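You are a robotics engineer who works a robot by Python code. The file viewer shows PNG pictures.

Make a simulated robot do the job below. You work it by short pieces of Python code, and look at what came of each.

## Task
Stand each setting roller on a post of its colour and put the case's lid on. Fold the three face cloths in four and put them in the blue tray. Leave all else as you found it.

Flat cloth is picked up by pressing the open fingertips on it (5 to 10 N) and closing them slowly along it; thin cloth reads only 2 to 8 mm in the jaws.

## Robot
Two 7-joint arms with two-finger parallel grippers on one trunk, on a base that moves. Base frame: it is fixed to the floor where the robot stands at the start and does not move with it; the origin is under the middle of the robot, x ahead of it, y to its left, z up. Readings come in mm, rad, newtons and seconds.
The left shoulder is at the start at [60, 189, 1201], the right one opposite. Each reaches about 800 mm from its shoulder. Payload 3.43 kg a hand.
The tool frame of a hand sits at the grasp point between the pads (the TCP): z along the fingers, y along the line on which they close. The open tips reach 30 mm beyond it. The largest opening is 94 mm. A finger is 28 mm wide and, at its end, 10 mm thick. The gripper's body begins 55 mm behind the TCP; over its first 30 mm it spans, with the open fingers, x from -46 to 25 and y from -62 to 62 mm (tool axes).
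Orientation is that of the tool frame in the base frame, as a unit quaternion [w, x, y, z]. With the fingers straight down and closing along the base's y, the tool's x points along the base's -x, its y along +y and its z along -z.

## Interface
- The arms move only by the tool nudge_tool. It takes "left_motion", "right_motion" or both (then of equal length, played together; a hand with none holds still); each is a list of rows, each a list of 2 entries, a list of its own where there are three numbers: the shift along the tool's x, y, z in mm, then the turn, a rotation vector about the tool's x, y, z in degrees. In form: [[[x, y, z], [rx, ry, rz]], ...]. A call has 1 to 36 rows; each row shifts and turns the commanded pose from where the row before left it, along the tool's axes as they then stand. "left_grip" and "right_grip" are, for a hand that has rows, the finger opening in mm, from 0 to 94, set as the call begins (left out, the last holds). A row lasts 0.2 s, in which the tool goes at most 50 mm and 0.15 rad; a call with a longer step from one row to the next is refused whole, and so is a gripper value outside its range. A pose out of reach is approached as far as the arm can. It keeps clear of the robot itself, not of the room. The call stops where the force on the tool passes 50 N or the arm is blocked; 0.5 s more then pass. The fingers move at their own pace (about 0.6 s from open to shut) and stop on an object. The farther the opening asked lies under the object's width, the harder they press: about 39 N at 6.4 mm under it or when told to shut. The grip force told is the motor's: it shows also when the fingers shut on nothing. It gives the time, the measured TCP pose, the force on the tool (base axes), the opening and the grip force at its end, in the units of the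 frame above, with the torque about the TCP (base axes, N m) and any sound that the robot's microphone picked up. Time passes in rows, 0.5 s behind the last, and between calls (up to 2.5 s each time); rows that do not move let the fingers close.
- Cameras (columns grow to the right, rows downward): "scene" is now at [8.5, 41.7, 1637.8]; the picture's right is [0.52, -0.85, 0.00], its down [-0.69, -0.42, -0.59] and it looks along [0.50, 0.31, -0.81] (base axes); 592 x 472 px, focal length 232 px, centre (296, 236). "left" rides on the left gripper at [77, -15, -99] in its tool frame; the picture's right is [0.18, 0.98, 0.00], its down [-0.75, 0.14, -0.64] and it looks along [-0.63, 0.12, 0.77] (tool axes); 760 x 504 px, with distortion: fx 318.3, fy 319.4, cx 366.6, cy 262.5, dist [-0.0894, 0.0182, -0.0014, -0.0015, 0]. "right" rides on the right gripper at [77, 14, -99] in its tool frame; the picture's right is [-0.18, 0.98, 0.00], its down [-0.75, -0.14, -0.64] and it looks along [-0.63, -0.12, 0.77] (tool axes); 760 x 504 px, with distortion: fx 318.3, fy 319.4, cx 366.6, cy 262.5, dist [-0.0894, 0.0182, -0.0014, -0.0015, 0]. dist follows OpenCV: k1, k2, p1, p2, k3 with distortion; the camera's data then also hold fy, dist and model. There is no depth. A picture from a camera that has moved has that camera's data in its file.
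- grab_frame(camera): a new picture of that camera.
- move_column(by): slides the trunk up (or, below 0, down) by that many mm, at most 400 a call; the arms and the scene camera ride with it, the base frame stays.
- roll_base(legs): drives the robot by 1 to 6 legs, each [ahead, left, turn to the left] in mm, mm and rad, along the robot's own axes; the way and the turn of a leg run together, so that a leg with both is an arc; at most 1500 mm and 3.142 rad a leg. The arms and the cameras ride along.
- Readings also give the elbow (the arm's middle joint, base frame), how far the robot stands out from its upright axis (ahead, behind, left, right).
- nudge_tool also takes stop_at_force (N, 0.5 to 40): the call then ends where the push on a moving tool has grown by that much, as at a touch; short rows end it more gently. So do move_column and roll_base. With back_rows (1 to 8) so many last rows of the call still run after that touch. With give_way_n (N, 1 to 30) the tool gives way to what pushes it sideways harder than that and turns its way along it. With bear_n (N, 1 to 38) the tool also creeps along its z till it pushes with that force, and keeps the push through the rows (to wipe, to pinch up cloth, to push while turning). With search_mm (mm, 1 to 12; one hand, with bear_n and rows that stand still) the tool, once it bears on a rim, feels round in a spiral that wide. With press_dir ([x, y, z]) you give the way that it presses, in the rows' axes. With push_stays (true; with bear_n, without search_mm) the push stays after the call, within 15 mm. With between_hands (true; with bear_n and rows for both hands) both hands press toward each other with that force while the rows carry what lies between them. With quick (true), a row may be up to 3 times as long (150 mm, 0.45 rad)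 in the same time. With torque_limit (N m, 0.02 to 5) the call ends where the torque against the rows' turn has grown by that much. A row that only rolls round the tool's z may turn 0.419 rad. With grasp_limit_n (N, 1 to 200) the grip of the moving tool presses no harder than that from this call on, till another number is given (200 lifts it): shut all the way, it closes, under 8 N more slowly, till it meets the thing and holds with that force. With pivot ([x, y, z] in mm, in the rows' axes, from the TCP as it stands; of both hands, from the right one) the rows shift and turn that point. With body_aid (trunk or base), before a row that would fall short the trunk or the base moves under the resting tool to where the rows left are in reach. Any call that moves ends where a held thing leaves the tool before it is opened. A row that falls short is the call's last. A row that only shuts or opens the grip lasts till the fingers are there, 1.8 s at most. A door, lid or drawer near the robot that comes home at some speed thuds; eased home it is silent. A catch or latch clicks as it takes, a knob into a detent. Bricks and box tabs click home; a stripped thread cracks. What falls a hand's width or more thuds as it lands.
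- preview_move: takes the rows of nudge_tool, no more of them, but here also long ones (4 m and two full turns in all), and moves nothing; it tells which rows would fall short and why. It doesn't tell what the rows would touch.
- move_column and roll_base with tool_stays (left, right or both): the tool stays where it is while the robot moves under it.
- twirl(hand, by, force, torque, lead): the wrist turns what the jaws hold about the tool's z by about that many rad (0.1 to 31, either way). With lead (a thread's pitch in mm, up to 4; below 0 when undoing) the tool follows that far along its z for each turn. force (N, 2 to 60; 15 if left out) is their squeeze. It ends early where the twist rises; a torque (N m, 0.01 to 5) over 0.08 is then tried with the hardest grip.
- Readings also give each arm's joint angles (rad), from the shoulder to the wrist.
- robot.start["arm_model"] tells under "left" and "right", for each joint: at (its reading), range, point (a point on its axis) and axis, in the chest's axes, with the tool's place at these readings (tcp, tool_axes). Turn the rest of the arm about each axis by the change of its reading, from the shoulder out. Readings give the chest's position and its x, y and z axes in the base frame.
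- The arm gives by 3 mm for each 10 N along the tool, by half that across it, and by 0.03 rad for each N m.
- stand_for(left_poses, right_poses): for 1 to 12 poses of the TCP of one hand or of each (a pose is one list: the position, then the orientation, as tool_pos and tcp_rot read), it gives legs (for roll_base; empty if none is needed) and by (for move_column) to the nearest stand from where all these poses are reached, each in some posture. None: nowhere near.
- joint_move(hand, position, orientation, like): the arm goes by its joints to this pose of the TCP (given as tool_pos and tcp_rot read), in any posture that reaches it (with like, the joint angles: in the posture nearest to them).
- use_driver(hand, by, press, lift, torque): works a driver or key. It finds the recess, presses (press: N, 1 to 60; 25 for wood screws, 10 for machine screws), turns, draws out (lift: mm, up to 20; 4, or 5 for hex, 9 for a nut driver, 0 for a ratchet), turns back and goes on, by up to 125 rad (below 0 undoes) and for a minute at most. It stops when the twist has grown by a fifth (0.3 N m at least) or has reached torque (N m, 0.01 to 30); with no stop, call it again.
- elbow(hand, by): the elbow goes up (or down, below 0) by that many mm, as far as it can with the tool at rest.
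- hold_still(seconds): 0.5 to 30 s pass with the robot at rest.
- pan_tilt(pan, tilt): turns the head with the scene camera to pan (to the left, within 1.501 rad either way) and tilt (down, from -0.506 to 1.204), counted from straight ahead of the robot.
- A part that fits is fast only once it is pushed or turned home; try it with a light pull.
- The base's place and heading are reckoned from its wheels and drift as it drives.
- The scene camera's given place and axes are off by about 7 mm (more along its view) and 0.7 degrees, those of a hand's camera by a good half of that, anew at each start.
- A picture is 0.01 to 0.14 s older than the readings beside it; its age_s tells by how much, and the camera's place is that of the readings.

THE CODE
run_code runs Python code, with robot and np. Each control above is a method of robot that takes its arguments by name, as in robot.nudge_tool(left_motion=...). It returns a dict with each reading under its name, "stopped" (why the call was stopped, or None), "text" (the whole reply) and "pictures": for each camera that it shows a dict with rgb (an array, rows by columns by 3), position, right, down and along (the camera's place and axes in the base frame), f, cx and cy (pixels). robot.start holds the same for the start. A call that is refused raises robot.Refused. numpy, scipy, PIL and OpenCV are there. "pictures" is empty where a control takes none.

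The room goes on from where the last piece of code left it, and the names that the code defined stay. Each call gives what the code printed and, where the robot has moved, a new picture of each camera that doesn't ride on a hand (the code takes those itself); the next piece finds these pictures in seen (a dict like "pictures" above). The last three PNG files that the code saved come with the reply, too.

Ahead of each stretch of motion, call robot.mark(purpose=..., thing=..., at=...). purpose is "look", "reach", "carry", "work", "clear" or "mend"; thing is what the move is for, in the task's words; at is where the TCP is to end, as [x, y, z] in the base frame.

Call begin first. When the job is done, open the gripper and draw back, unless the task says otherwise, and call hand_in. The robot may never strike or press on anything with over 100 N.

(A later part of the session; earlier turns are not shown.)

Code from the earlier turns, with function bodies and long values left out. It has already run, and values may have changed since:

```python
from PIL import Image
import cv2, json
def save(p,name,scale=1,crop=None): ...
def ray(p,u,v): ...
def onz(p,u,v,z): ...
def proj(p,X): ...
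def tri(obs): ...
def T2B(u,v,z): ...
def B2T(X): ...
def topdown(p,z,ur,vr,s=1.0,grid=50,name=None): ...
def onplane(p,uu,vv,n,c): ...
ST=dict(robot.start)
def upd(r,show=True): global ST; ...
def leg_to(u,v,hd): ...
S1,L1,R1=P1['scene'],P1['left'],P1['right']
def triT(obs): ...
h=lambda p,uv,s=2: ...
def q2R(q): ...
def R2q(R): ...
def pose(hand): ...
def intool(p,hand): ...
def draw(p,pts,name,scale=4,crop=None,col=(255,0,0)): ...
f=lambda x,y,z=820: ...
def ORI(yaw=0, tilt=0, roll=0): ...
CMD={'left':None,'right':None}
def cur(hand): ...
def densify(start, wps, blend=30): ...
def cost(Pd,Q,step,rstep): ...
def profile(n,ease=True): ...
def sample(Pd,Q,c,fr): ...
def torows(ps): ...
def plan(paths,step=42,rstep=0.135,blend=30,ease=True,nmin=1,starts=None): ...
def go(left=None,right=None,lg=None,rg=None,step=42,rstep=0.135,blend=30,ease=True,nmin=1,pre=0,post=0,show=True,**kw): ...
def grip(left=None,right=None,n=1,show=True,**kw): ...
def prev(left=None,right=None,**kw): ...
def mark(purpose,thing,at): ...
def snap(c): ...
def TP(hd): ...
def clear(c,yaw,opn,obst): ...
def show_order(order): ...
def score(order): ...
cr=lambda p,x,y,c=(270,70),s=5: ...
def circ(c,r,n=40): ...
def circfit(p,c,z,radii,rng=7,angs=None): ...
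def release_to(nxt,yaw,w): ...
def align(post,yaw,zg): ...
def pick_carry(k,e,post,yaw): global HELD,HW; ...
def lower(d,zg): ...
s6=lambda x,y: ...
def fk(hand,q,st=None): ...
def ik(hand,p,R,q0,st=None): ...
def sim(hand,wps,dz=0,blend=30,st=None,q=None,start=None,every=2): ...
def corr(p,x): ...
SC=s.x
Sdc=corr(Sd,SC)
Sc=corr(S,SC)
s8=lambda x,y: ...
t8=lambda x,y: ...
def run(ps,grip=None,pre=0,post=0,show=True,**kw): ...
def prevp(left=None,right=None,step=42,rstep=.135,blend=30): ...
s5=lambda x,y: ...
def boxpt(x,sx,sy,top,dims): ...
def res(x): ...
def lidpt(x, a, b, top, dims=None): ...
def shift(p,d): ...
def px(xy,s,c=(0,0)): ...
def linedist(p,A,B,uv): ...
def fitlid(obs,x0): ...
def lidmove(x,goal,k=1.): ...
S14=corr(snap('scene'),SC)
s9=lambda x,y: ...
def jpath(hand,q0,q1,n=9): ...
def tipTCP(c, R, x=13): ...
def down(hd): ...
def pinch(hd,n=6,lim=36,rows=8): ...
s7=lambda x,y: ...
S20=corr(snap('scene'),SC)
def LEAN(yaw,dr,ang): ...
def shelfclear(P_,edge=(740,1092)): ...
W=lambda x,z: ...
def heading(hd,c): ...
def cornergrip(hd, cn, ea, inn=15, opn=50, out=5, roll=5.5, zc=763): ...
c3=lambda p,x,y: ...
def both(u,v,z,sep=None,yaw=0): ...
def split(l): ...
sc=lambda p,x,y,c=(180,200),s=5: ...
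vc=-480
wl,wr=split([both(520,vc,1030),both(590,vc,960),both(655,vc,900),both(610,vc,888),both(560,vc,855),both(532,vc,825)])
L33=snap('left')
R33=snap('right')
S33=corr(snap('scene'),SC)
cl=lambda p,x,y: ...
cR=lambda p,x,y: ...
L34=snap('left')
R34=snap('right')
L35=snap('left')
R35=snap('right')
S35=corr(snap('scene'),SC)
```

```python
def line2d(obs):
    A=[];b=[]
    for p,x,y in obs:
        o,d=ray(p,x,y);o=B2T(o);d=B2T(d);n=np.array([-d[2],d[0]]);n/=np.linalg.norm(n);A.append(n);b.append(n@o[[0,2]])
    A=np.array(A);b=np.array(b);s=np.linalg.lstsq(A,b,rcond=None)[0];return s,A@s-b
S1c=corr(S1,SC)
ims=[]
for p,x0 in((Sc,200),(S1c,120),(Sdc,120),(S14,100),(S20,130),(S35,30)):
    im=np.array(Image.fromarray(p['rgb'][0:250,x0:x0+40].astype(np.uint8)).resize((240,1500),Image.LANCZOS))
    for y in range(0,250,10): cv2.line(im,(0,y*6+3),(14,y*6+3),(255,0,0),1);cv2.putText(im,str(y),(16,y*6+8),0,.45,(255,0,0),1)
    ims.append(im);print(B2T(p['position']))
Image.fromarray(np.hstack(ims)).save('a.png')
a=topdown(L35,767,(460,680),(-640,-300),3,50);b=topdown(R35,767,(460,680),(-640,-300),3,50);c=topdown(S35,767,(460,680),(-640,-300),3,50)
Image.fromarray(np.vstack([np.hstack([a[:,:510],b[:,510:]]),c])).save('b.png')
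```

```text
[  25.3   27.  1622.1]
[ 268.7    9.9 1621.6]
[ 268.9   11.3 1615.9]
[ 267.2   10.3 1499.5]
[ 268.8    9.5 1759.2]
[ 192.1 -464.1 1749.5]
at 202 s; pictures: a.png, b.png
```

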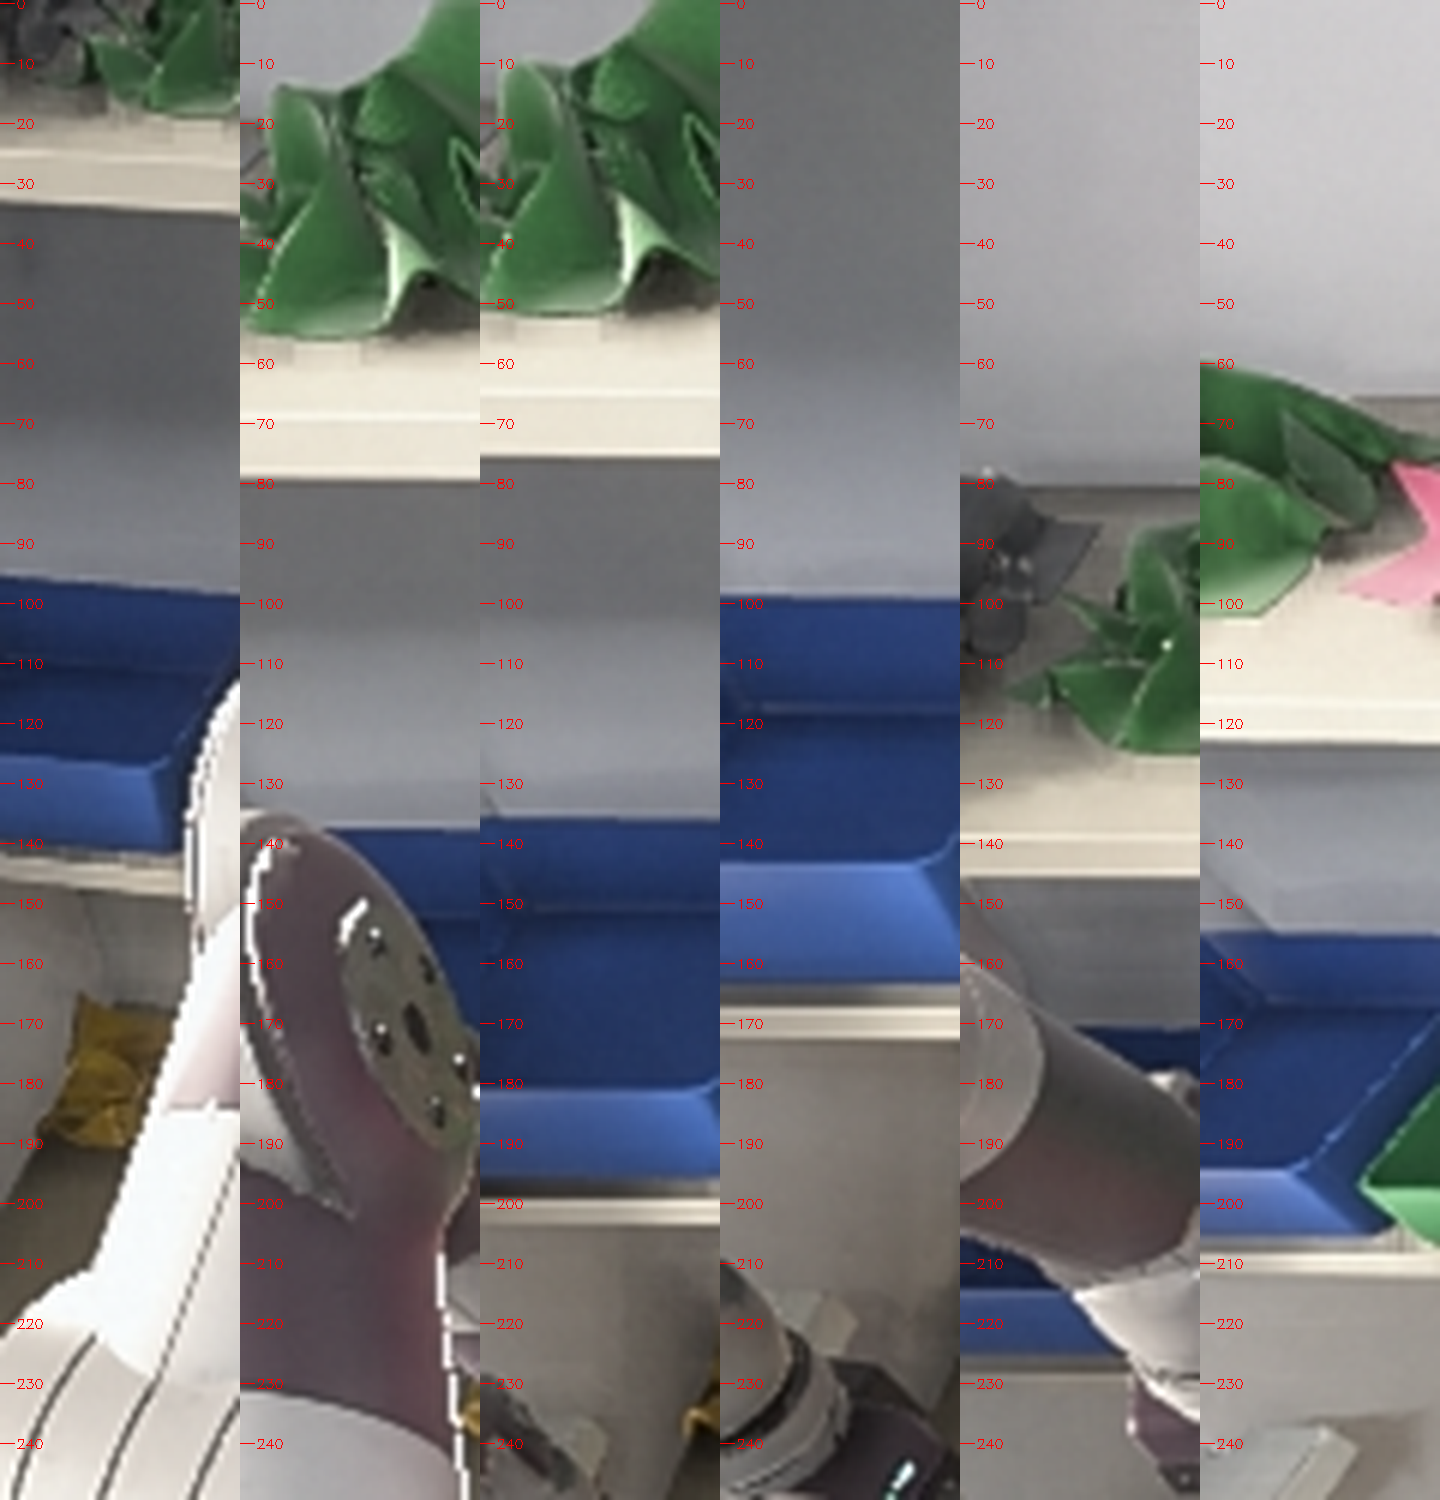

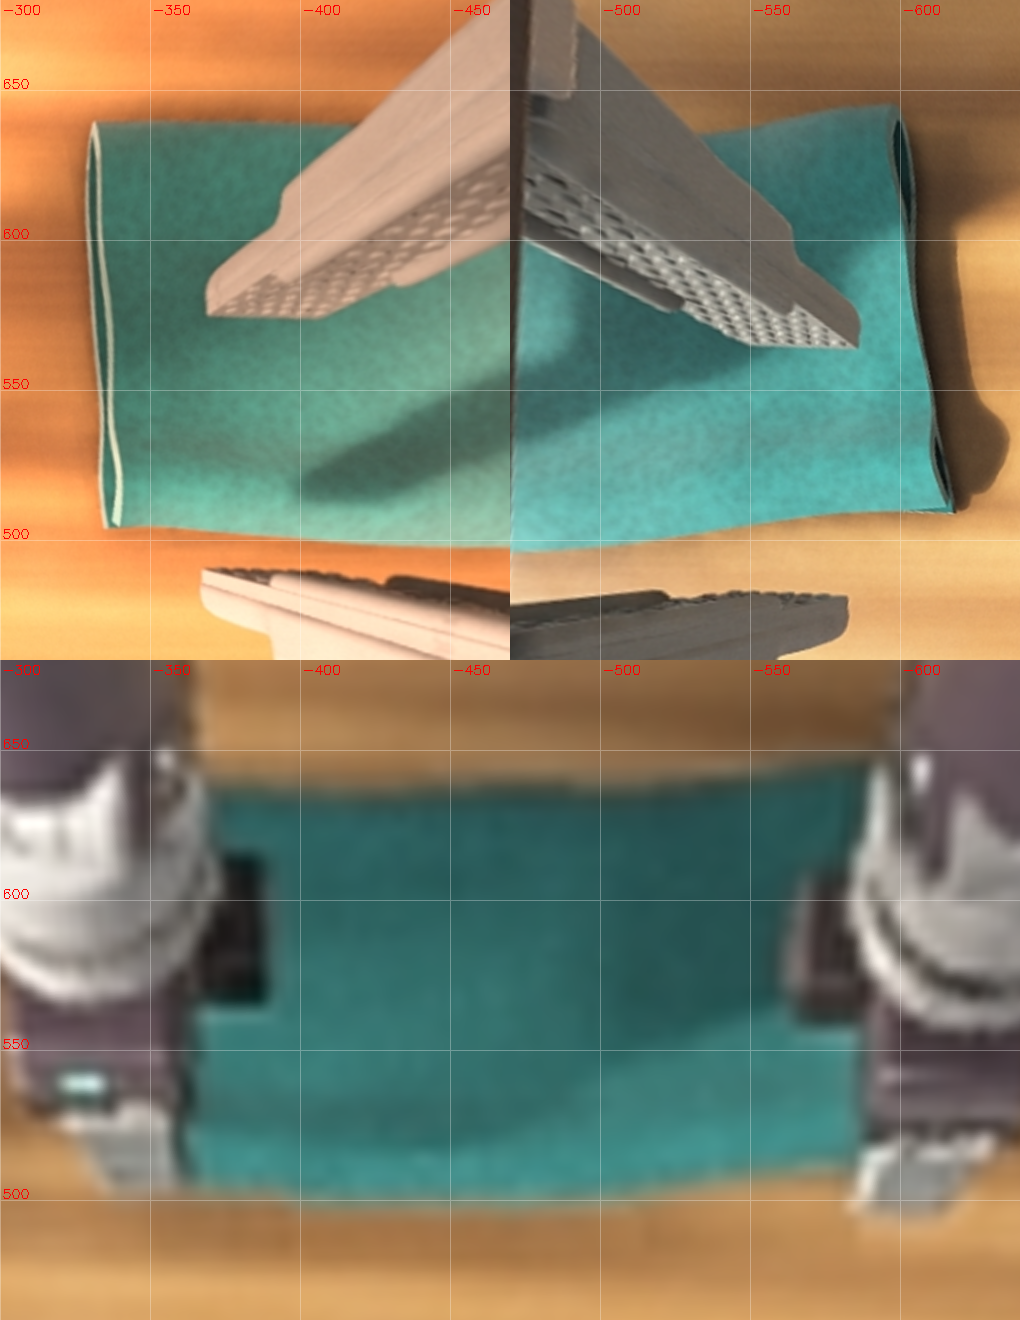

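```python
print('upper top edge',line2d([(Sc,220,25.2),(S1c,140,68.5),(Sdc,140,65),(S20,150,138.8),(S35,50,115.5)]))
print('upper bottom edge',line2d([(Sc,220,34),(S1c,140,79),(Sdc,140,75.5),(S20,150,145.5),(S35,50,123)]))
print('tray back rim',line2d([(Sc,220,97),(S1c,150,137.3),(Sdc,140,135.7),(S14,120,98.8),(S20,160,170.3),(S35,55,154.5)]))
print('tray front rim',line2d([(Sc,215,126.3),(Sdc,135,181.2),(S14,115,143.3),(S20,138,214.3),(S35,38,194.2)]))
print('tray back floor',line2d([(Sc,215,110.3),(Sdc,140,150.8),(S14,120,117.5),(S35,55,166.3)]))
print('tray front foot',line2d([(Sc,215,140.3),(Sdc,135,195.8),(S14,115,163.2),(S20,138,225.2),(S35,38,205.2)]))
print('shelf top edge',line2d([(Sc,215,143.2),(Sdc,135,199.5),(S14,115,167.3),(S20,138,228),(S35,38,208.3)]))
print('shelf bottom edge',line2d([(Sc,215,147.3),(Sdc,135,203.5),(S14,115,172.5),(S35,38,211.7)]))
for z in(1180,): print([B2T(onz(*s8(*a),z)) for a in[(105,482),(715,482),(385,133),(888,140)]])
print([B2T(onz(*s8(*a),1112)) for a in[(222,603),(790,598),(455,252)]])
```

```text
upper top edge (array([ 749.9, 1452.8]), array([-0.7,  0.3,  0.8, -0.2, -0.2]))
upper bottom edge (array([ 747.5, 1436.7]), array([-0.2, -0.1,  0.1, -0.8,  1. ]))
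tray back rim (array([ 983.1, 1172.1]), array([-0.3, -0.1,  0.3,  0.1, -0.4,  0.5]))
tray front rim (array([ 758.5, 1176.2]), array([-1.2,  0.7,  0.8, -1.1,  0.8]))
tray back floor (array([ 972.3, 1121.8]), array([ 0.5,  0.2, -0.6, -0.1]))
tray front foot (array([ 755.3, 1122.5]), array([-1.3,  0.5,  1.3, -0.6,  0.1]))
shelf top edge (array([ 747.5, 1115.6]), array([-1.3,  0.8,  1. , -1.4,  0.8]))
shelf bottom edge (array([ 739.8, 1104.7]), array([-0.3, -0.5,  0.5,  0.2]))
[array([ 757.5,  598. , 1180. ]), array([ 759.3,  389.3, 1180. ]), array([ 966.3,  594.9, 1180. ]), array([ 963.4,  389. , 1180. ])]
[array([ 767.6,  610.3, 1112. ]), array([ 772.,  398., 1112.]), array([ 983.9,  614.3, 1112. ])]
at 202 s; pictures: none, as the robot has not moved
```

```python
wl=[((525,-300,930),ORI(-60)),((520,-185,1030),ORI(0))]
wr=[((560,-590,940),ORI(30)),((576,-583,952),ORI(5))]
assert prevp(left=wl,right=wr)
mark('reach','teal face cloth',(576,-583,842))
go(left=wl,right=wr,rg=58,lg=66,show=False)
upd(robot.move_column(by=-110));CMD['left']=CMD['right']=None
print(ST['left_joint angles'],ST['right_joint angles'])
R36=snap('right');save(R36,'r.png',3,(180,30,580,330))
topdown(R36,767,(480,680),(-660,-480),4,50,'m.png');
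```

```text
14 rows: every row is in reach
t 208.0 stop=None
 left T[ 517.5 -184.3  918.9] F[ 0.1  0.1 -0.1] w65.9 g0.1
 right T[ 575.4 -582.4  843.3] F[0.1 0.1 0.1] w56.9 g0.0
[0.278, 0.775, 0.227, 2.142, 0.131, 0.0, -0.407] [-0.176, 0.565, 1.19, 1.082, -0.003, 0.305, 0.089]
at 208 s; pictures: scene, r.png, m.png
```

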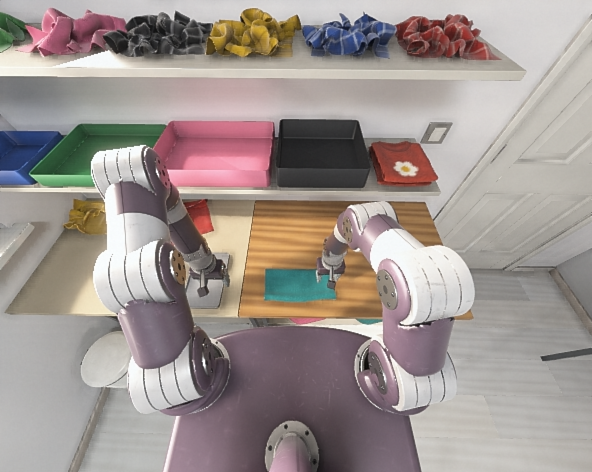

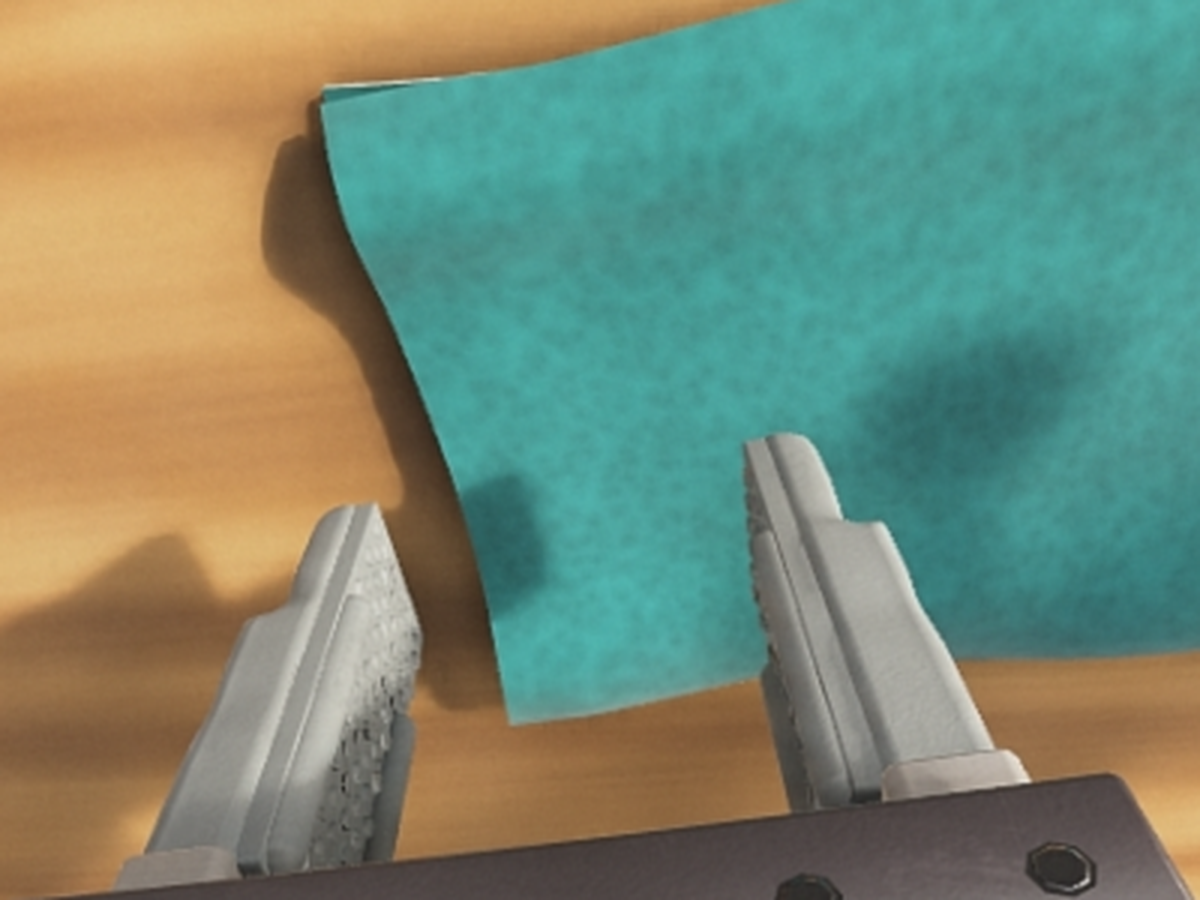

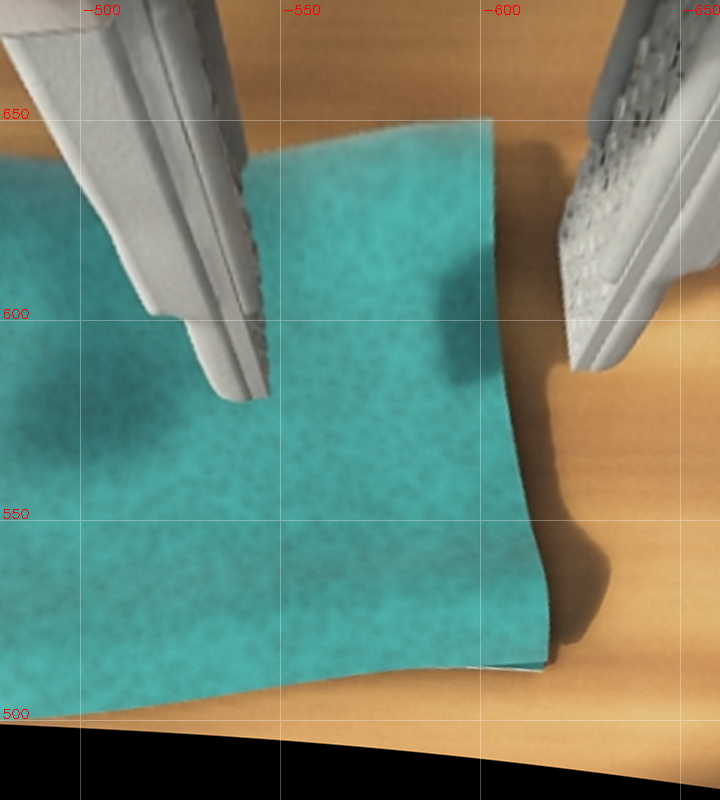

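```python
Rg=LEAN(8,98,9);g=tipTCP((572,-584.5,763),Rg,0);print(g)
mark('reach','teal face cloth',g)
go(right=[(g+[0,0,16],Rg)],step=22,show=False)
r=go(right=[(g-[0,0,8],Rg)],step=4,stop_at_force=4,ease=False)
R37=snap('right');save(R37,'r.png',3,(180,30,580,330))
pinch('right',n=7)
R38=snap('right');save(R38,'r2.png',3,(180,30,580,330));print(ST['right_joint angles'])
```

```text
[ 572.7 -589.1  792.6]
t 210.2 stop=stopped in row 5 (right hand): the force on the tool changed by as much as was asked; the commanded pose now lies on the row's line, as far along as the tool got
 left T[ 517.7 -184.5  918.3] F[ 0.4  0.2 -0.1] w65.9 g0.1
 right T[ 573.  -588.4  797.6] F[-0.1  0.4  0.2] w56.9 g0.0
 | right joints allow a turn about the tool's z of: [4.712, -2.618] | stopped in row 5 (right hand): the force on the tool changed by as much as was asked; the commanded pose now lies on the row's line, as far along as the tool got
t 216.7 stop=None
 left T[ 517.3 -184.2  918.2] F[ 0.2  0.  -0.2] w65.9 g0.1
 right T[ 573.4 -588.7  797.1] F[-0.6 -0.8  5.6] w6.6 g10.2
 | right joints allow a turn about the tool's z of: [4.712, -2.618]
[-0.063, 0.709, 1.295, 0.84, 0.496, 0.342, -0.543]
at 217 s; pictures: scene, r.png, r2.png
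```

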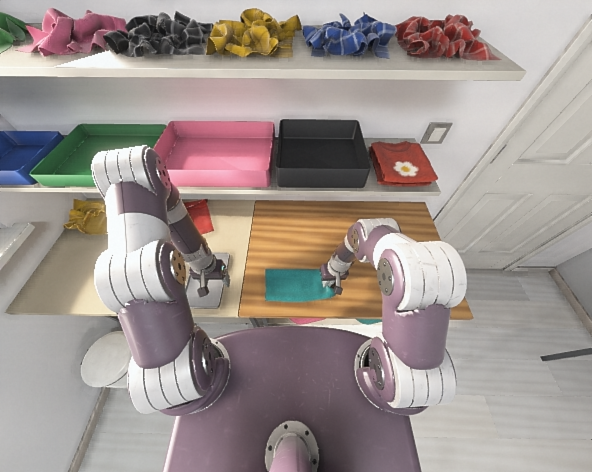

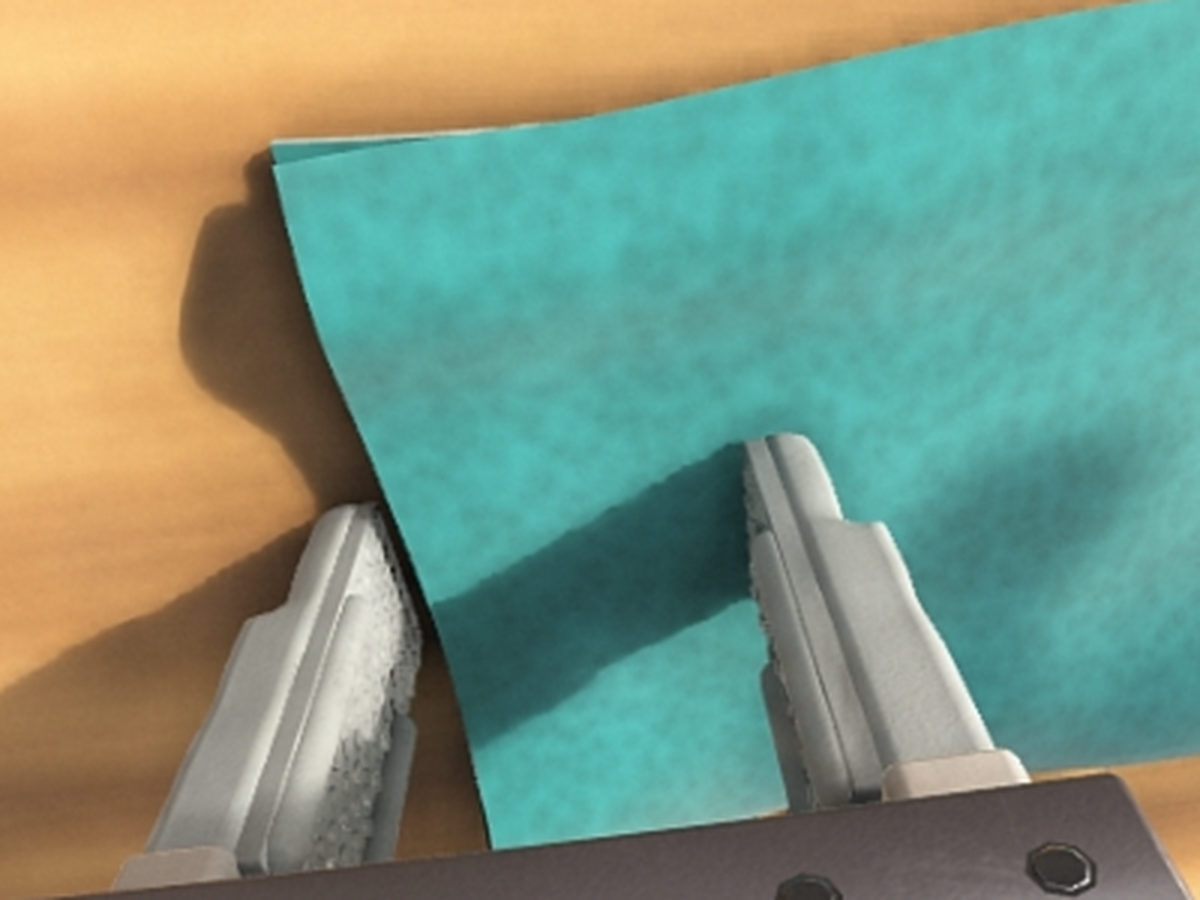

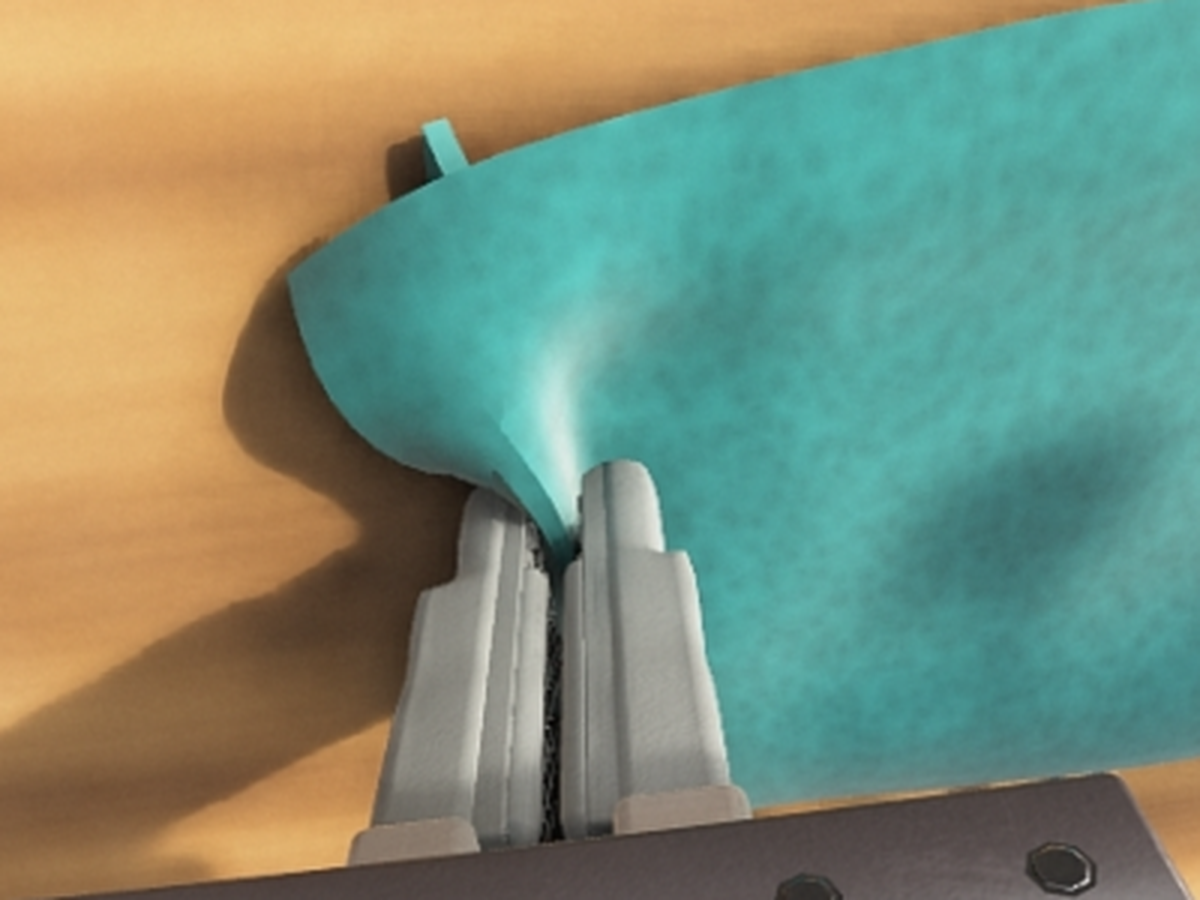

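```python
grip(right=0,grasp_limit_n=200,n=2)
t=TP('right')
mark('work','teal face cloth',(572,-560,860))
go(right=[((t[0],t[1]+3,825),None),((t[0],t[1]+28,862),LEAN(6,98,3))],step=18,blend=15)
R39=snap('right');S39=corr(snap('scene'),SC);save(R39,'r.png',2);save(S39,'s.png',10,(250,245,370,320))
```

```text
t 217.2 stop=None
 left T[ 517.3 -184.4  918.3] F[ 0.3  0.1 -0.2] w65.9 g0.0
 right T[ 573.4 -588.7  797. ] F[-0.9 -0.3  5.9] w6.6 g10.6
 | right joints allow a turn about the tool's z of: [4.712, -2.618]
t 218.9 stop=None
 left T[ 517.6 -184.3  918.2] F[ 0.3  0.2 -0.1] w65.9 g0.0
 right T[ 573.4 -561.2  859.9] F[ 0.   0.1 -0.3] w6.2 g9.3
 | right joints allow a turn about the tool's z of: [3.84, -2.967]
at 219 s; pictures: scene, r.png, s.png
```

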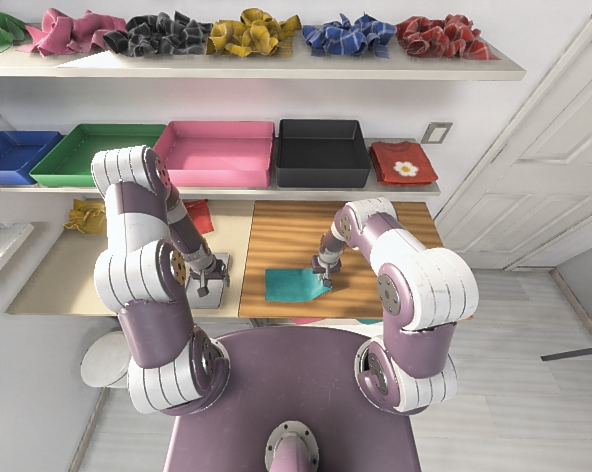

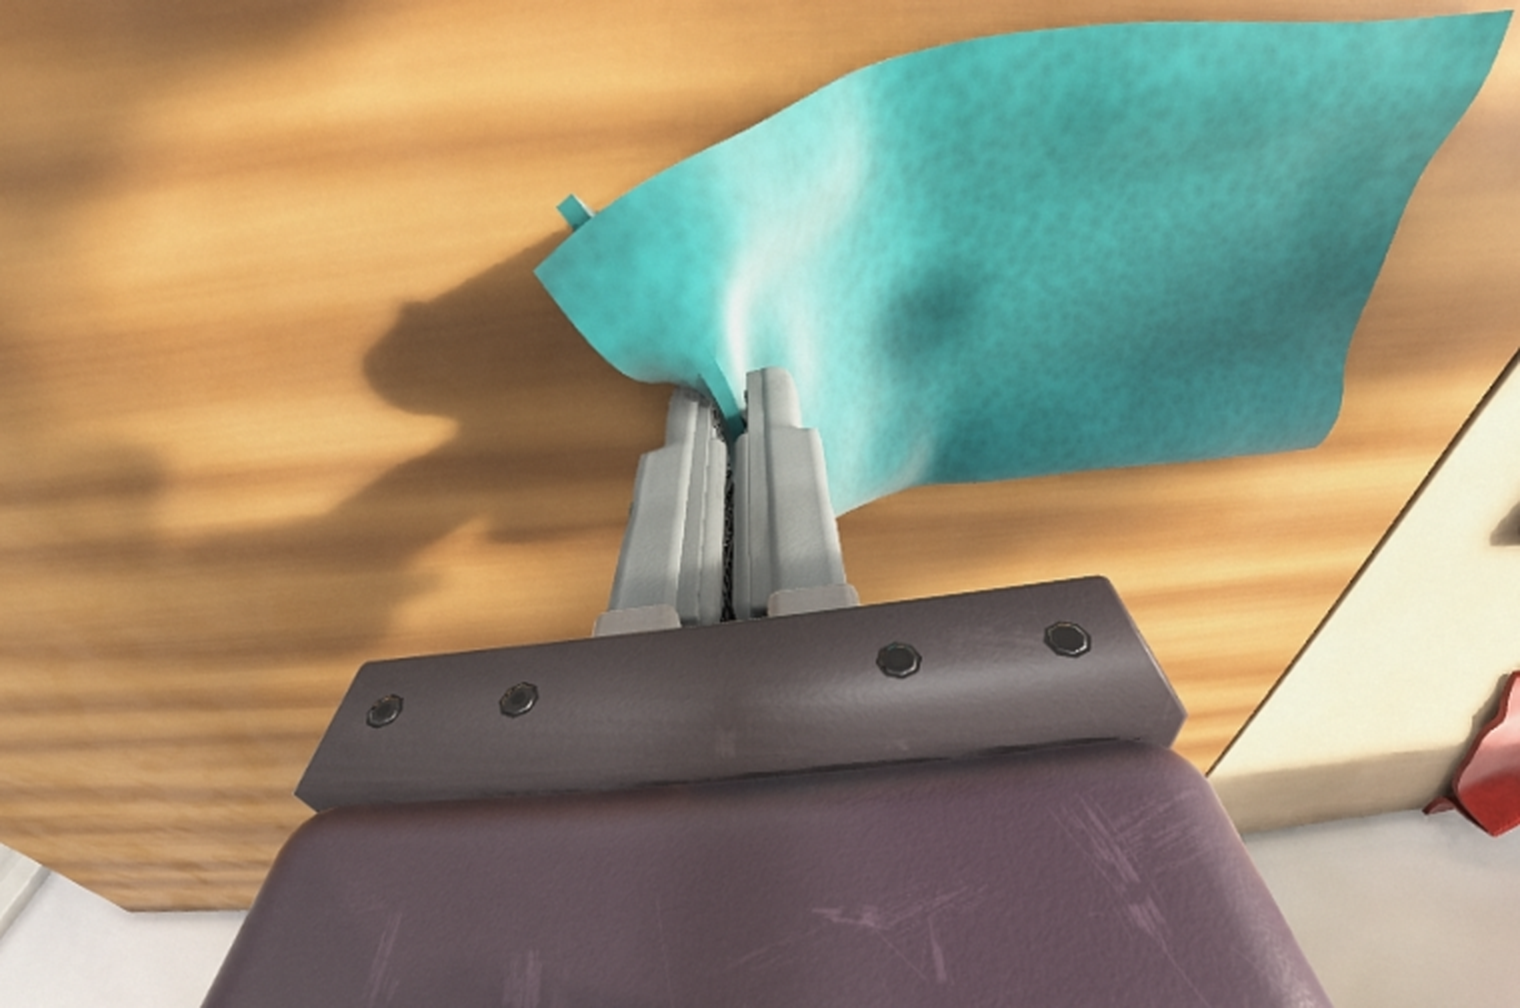

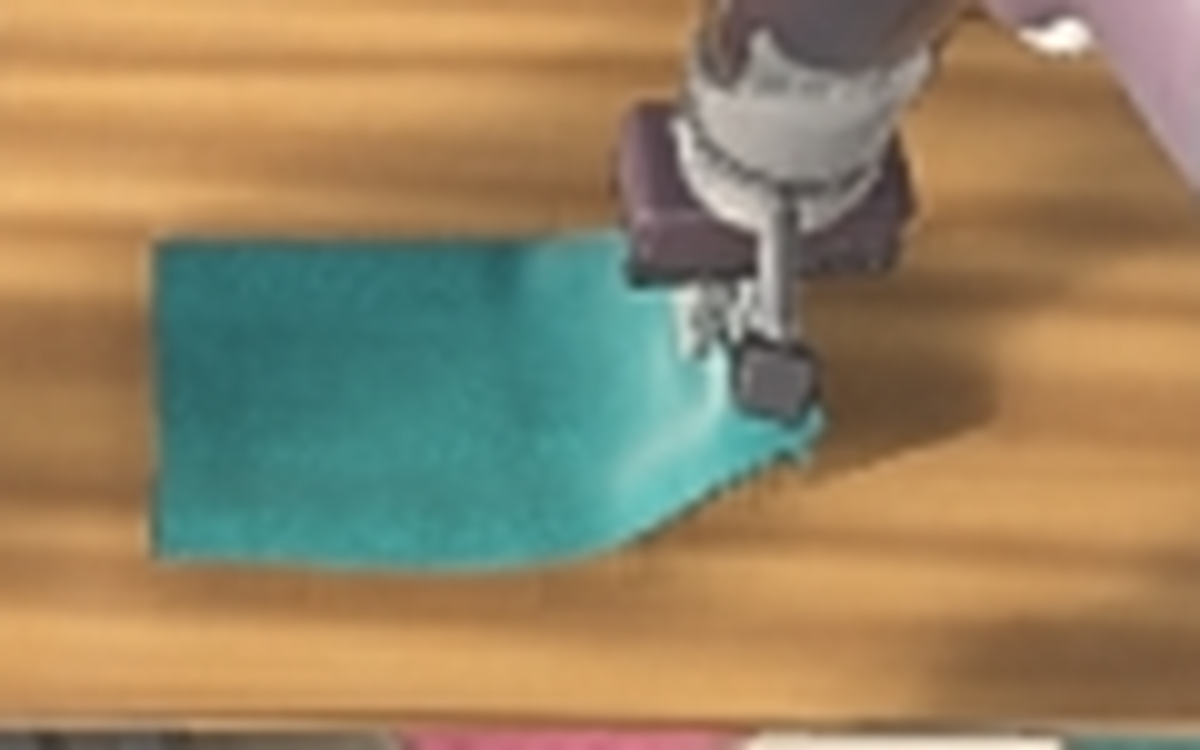

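```python
wr=[((572,-520,890),ORI(5)),((570,-468,897),ORI(4)),((569,-420,877),LEAN(3,-90,7)),((568,-385,848),LEAN(2,-90,14)),((567,-366,830),LEAN(2,-90,18))]
assert prevp(right=wr,step=20)
mark('work','teal face cloth',wr[-1][0])
go(right=wr,step=20,blend=22)
print(ST['right_joint angles'])
R40=snap('right');L40=snap('left');S40=corr(snap('scene'),SC);save(R40,'r.png',2);save(L40,'l.png',3,(0,50,400,330));save(S40,'s.png',10,(220,245,340,320))
```

```text
13 rows: every row is in reach
t 222.7 stop=None
 left T[ 517.7 -183.9  918.3] F[ 0.2  0.4 -0.2] w65.9 g0.0
 right T[ 566.6 -366.4  827.2] F[-0.2 -0.7 -0.8] w6.1 g8.6
 | right joints allow a turn about the tool's z of: [1.92, -4.014]
[-0.792, 1.147, 0.665, 0.712, -0.291, 0.864, 0.974]
at 223 s; pictures: scene, r.png, l.png, s.png
```

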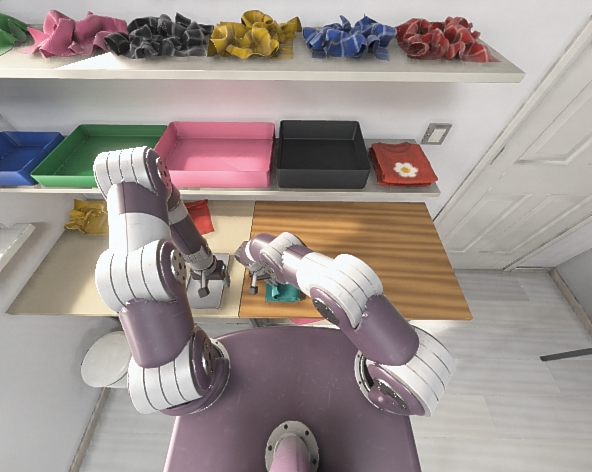

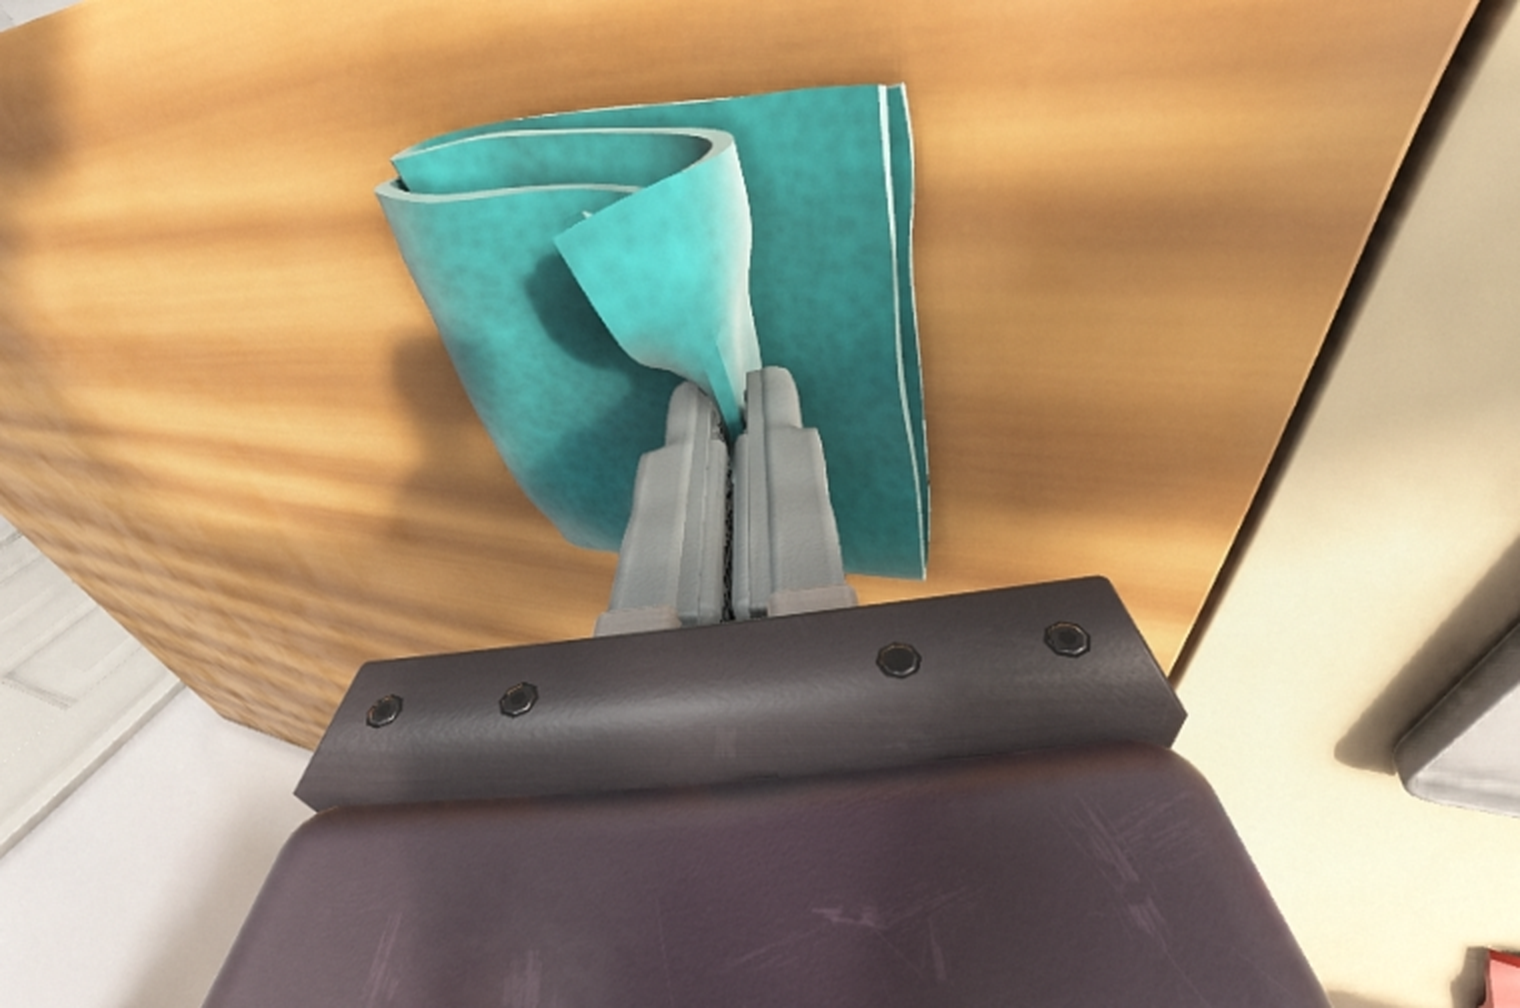

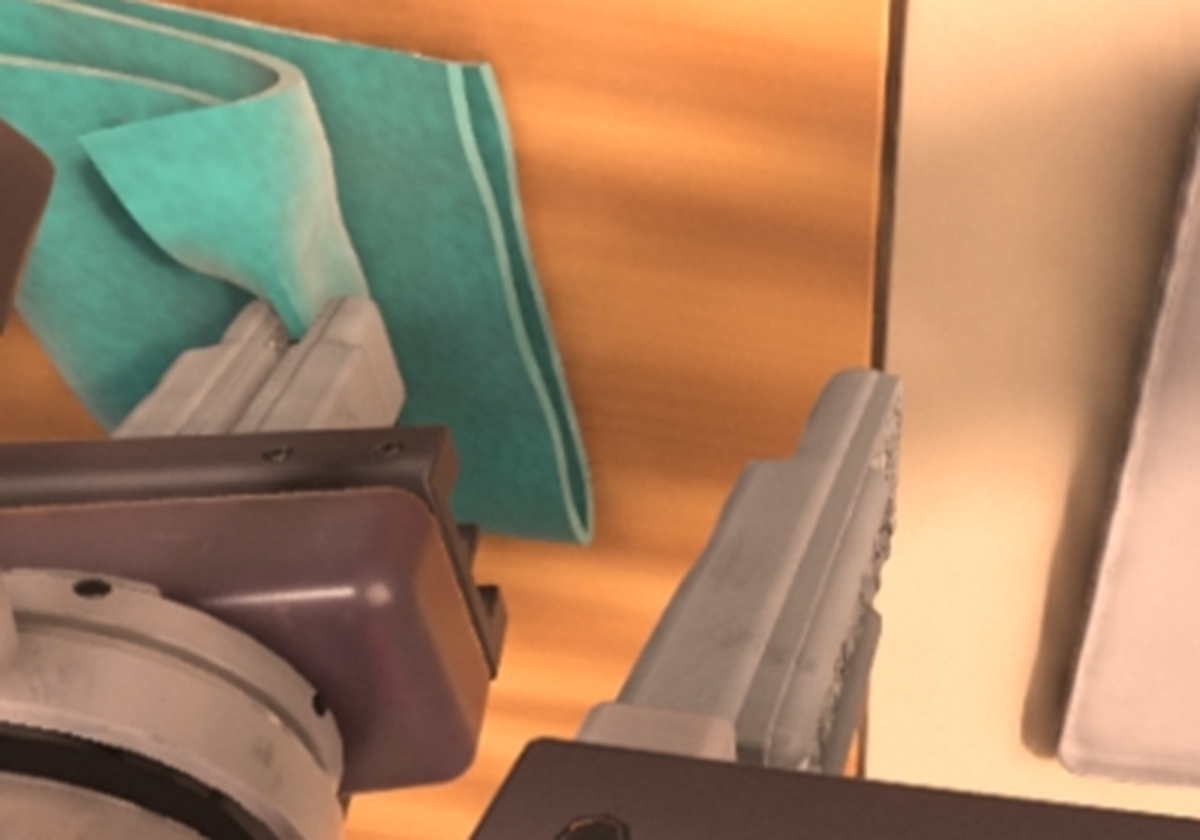

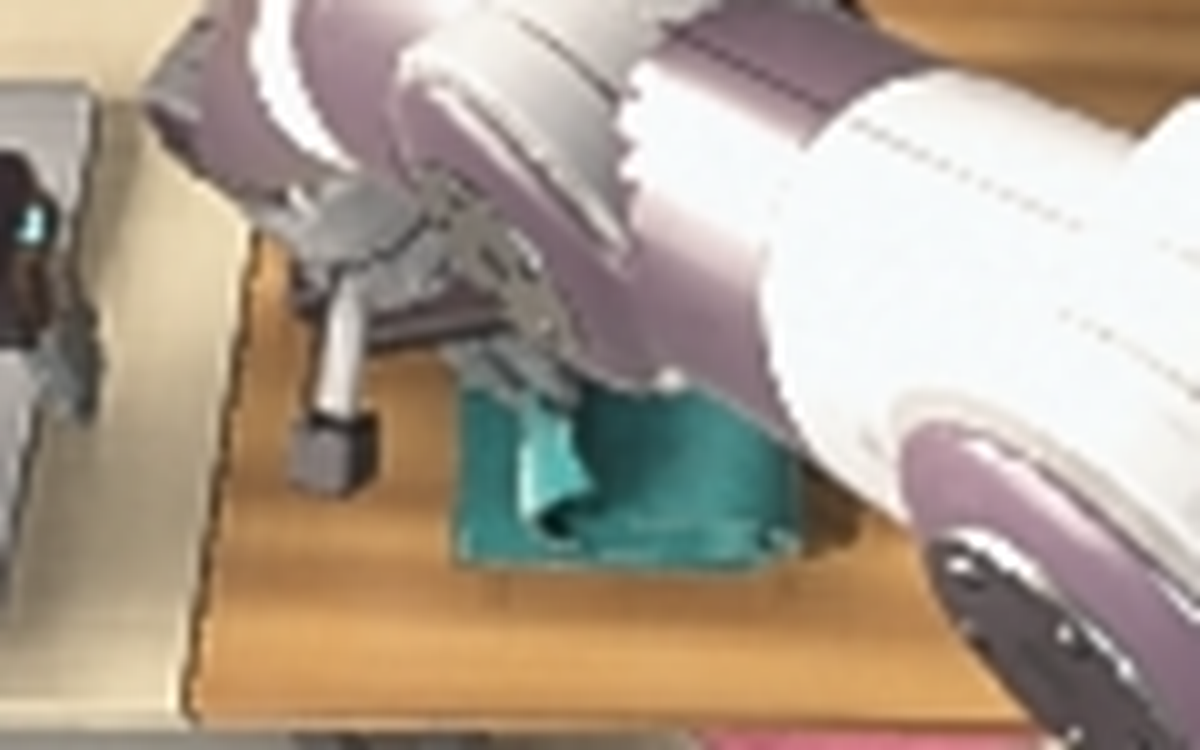

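```python
f=lambda uv,z:B2T(onz(*h(R40,uv),z))
print('left end near',f((904,84),760),f((882,87),766),'far',f((924,579),765))
print('spine near outer',f((376,190),775),f((376,190),785),'inner',f((392,160),772),'spine far',f((575,545),775),f((575,545),785),'mid',f((490,430),778))
print('bottom near edge',f((600,107),762),'inner top',f((600,130),772),'outer top',f((560,188),780))
print('curl corner',triT([h(R40,(555,241)),(L40,80/3,50+138/3)]),'curl apex',triT([h(R40,(730,135)),(L40,298/3,50+72/3)]))
print('scene spine',B2T(onz(S40,220+803/10,245+520/10,772)),'left',B2T(onz(S40,220+457/10,245+556/10,762)))
t,Rr=pose('right');print('tips',B2T(t+Rr@[0,0,30]))
```

```text
left end near [ 504.5 -341.4  760. ] [ 504.  -345.2  766. ] far [ 643.8 -332.5  765. ]
spine near outer [ 509.8 -478.3  775. ] [ 508.3 -467.7  785. ] inner [ 503.8 -471.5  772. ] spine far [ 636.8 -458.9  775. ] [ 626.5 -449.6  785. ] mid [ 584.5 -471.8  778. ]
bottom near edge [ 501. -412.  762.] inner top [ 504.7 -407.9  772. ] outer top [ 514.4 -417.4  780. ]
curl corner (array([ 514.8, -396.2,  818.5]), [0.8, 0.8]) curl apex (array([ 506.6, -374.9,  779.3]), [1.5, 1.5])
scene spine [ 515.  -477.2  772. ] left [ 502.6 -342.4  762. ]
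tips [ 566.6 -375.7  798.7]
at 223 s; pictures: none, as the robot has not moved
```

```python
wr=[((566,-359,820),LEAN(2,-90,18))]
assert prevp(right=wr+[((566,-335,845),LEAN(2,-90,8)),((566,-345,890),ORI(0))],step=20)
mark('work','teal face cloth',wr[0][0])
go(right=wr,step=10,show=False)
mark('clear','teal face cloth',(540,-600,900))
grip(right=44,show=False)
go(right=[((566,-338,842),LEAN(2,-90,9)),((564,-350,895),ORI(0)),((530,-560,905),ORI(25))],step=32,blend=[12,25])
R41=snap('right');L41=snap('left');S41=corr(snap('scene'),SC);save(R41,'r.png',1.5);save(L41,'l.png',3,(0,20,400,300));save(S41,'s.png',10,(220,245,340,320))
```

```text
6 rows: every row is in reach
t 226.9 stop=None
 left T[ 517.6 -184.6  918.5] F[0.  0.6 0.2] w65.9 g0.0
 right T[ 530.1 -560.7  902.9] F[-0.2  0.1 -0.2] w44.2 g0.1
 | right joints allow a turn about the tool's z of: [3.142, -2.793]
at 227 s; pictures: scene, r.png, l.png, s.png
```

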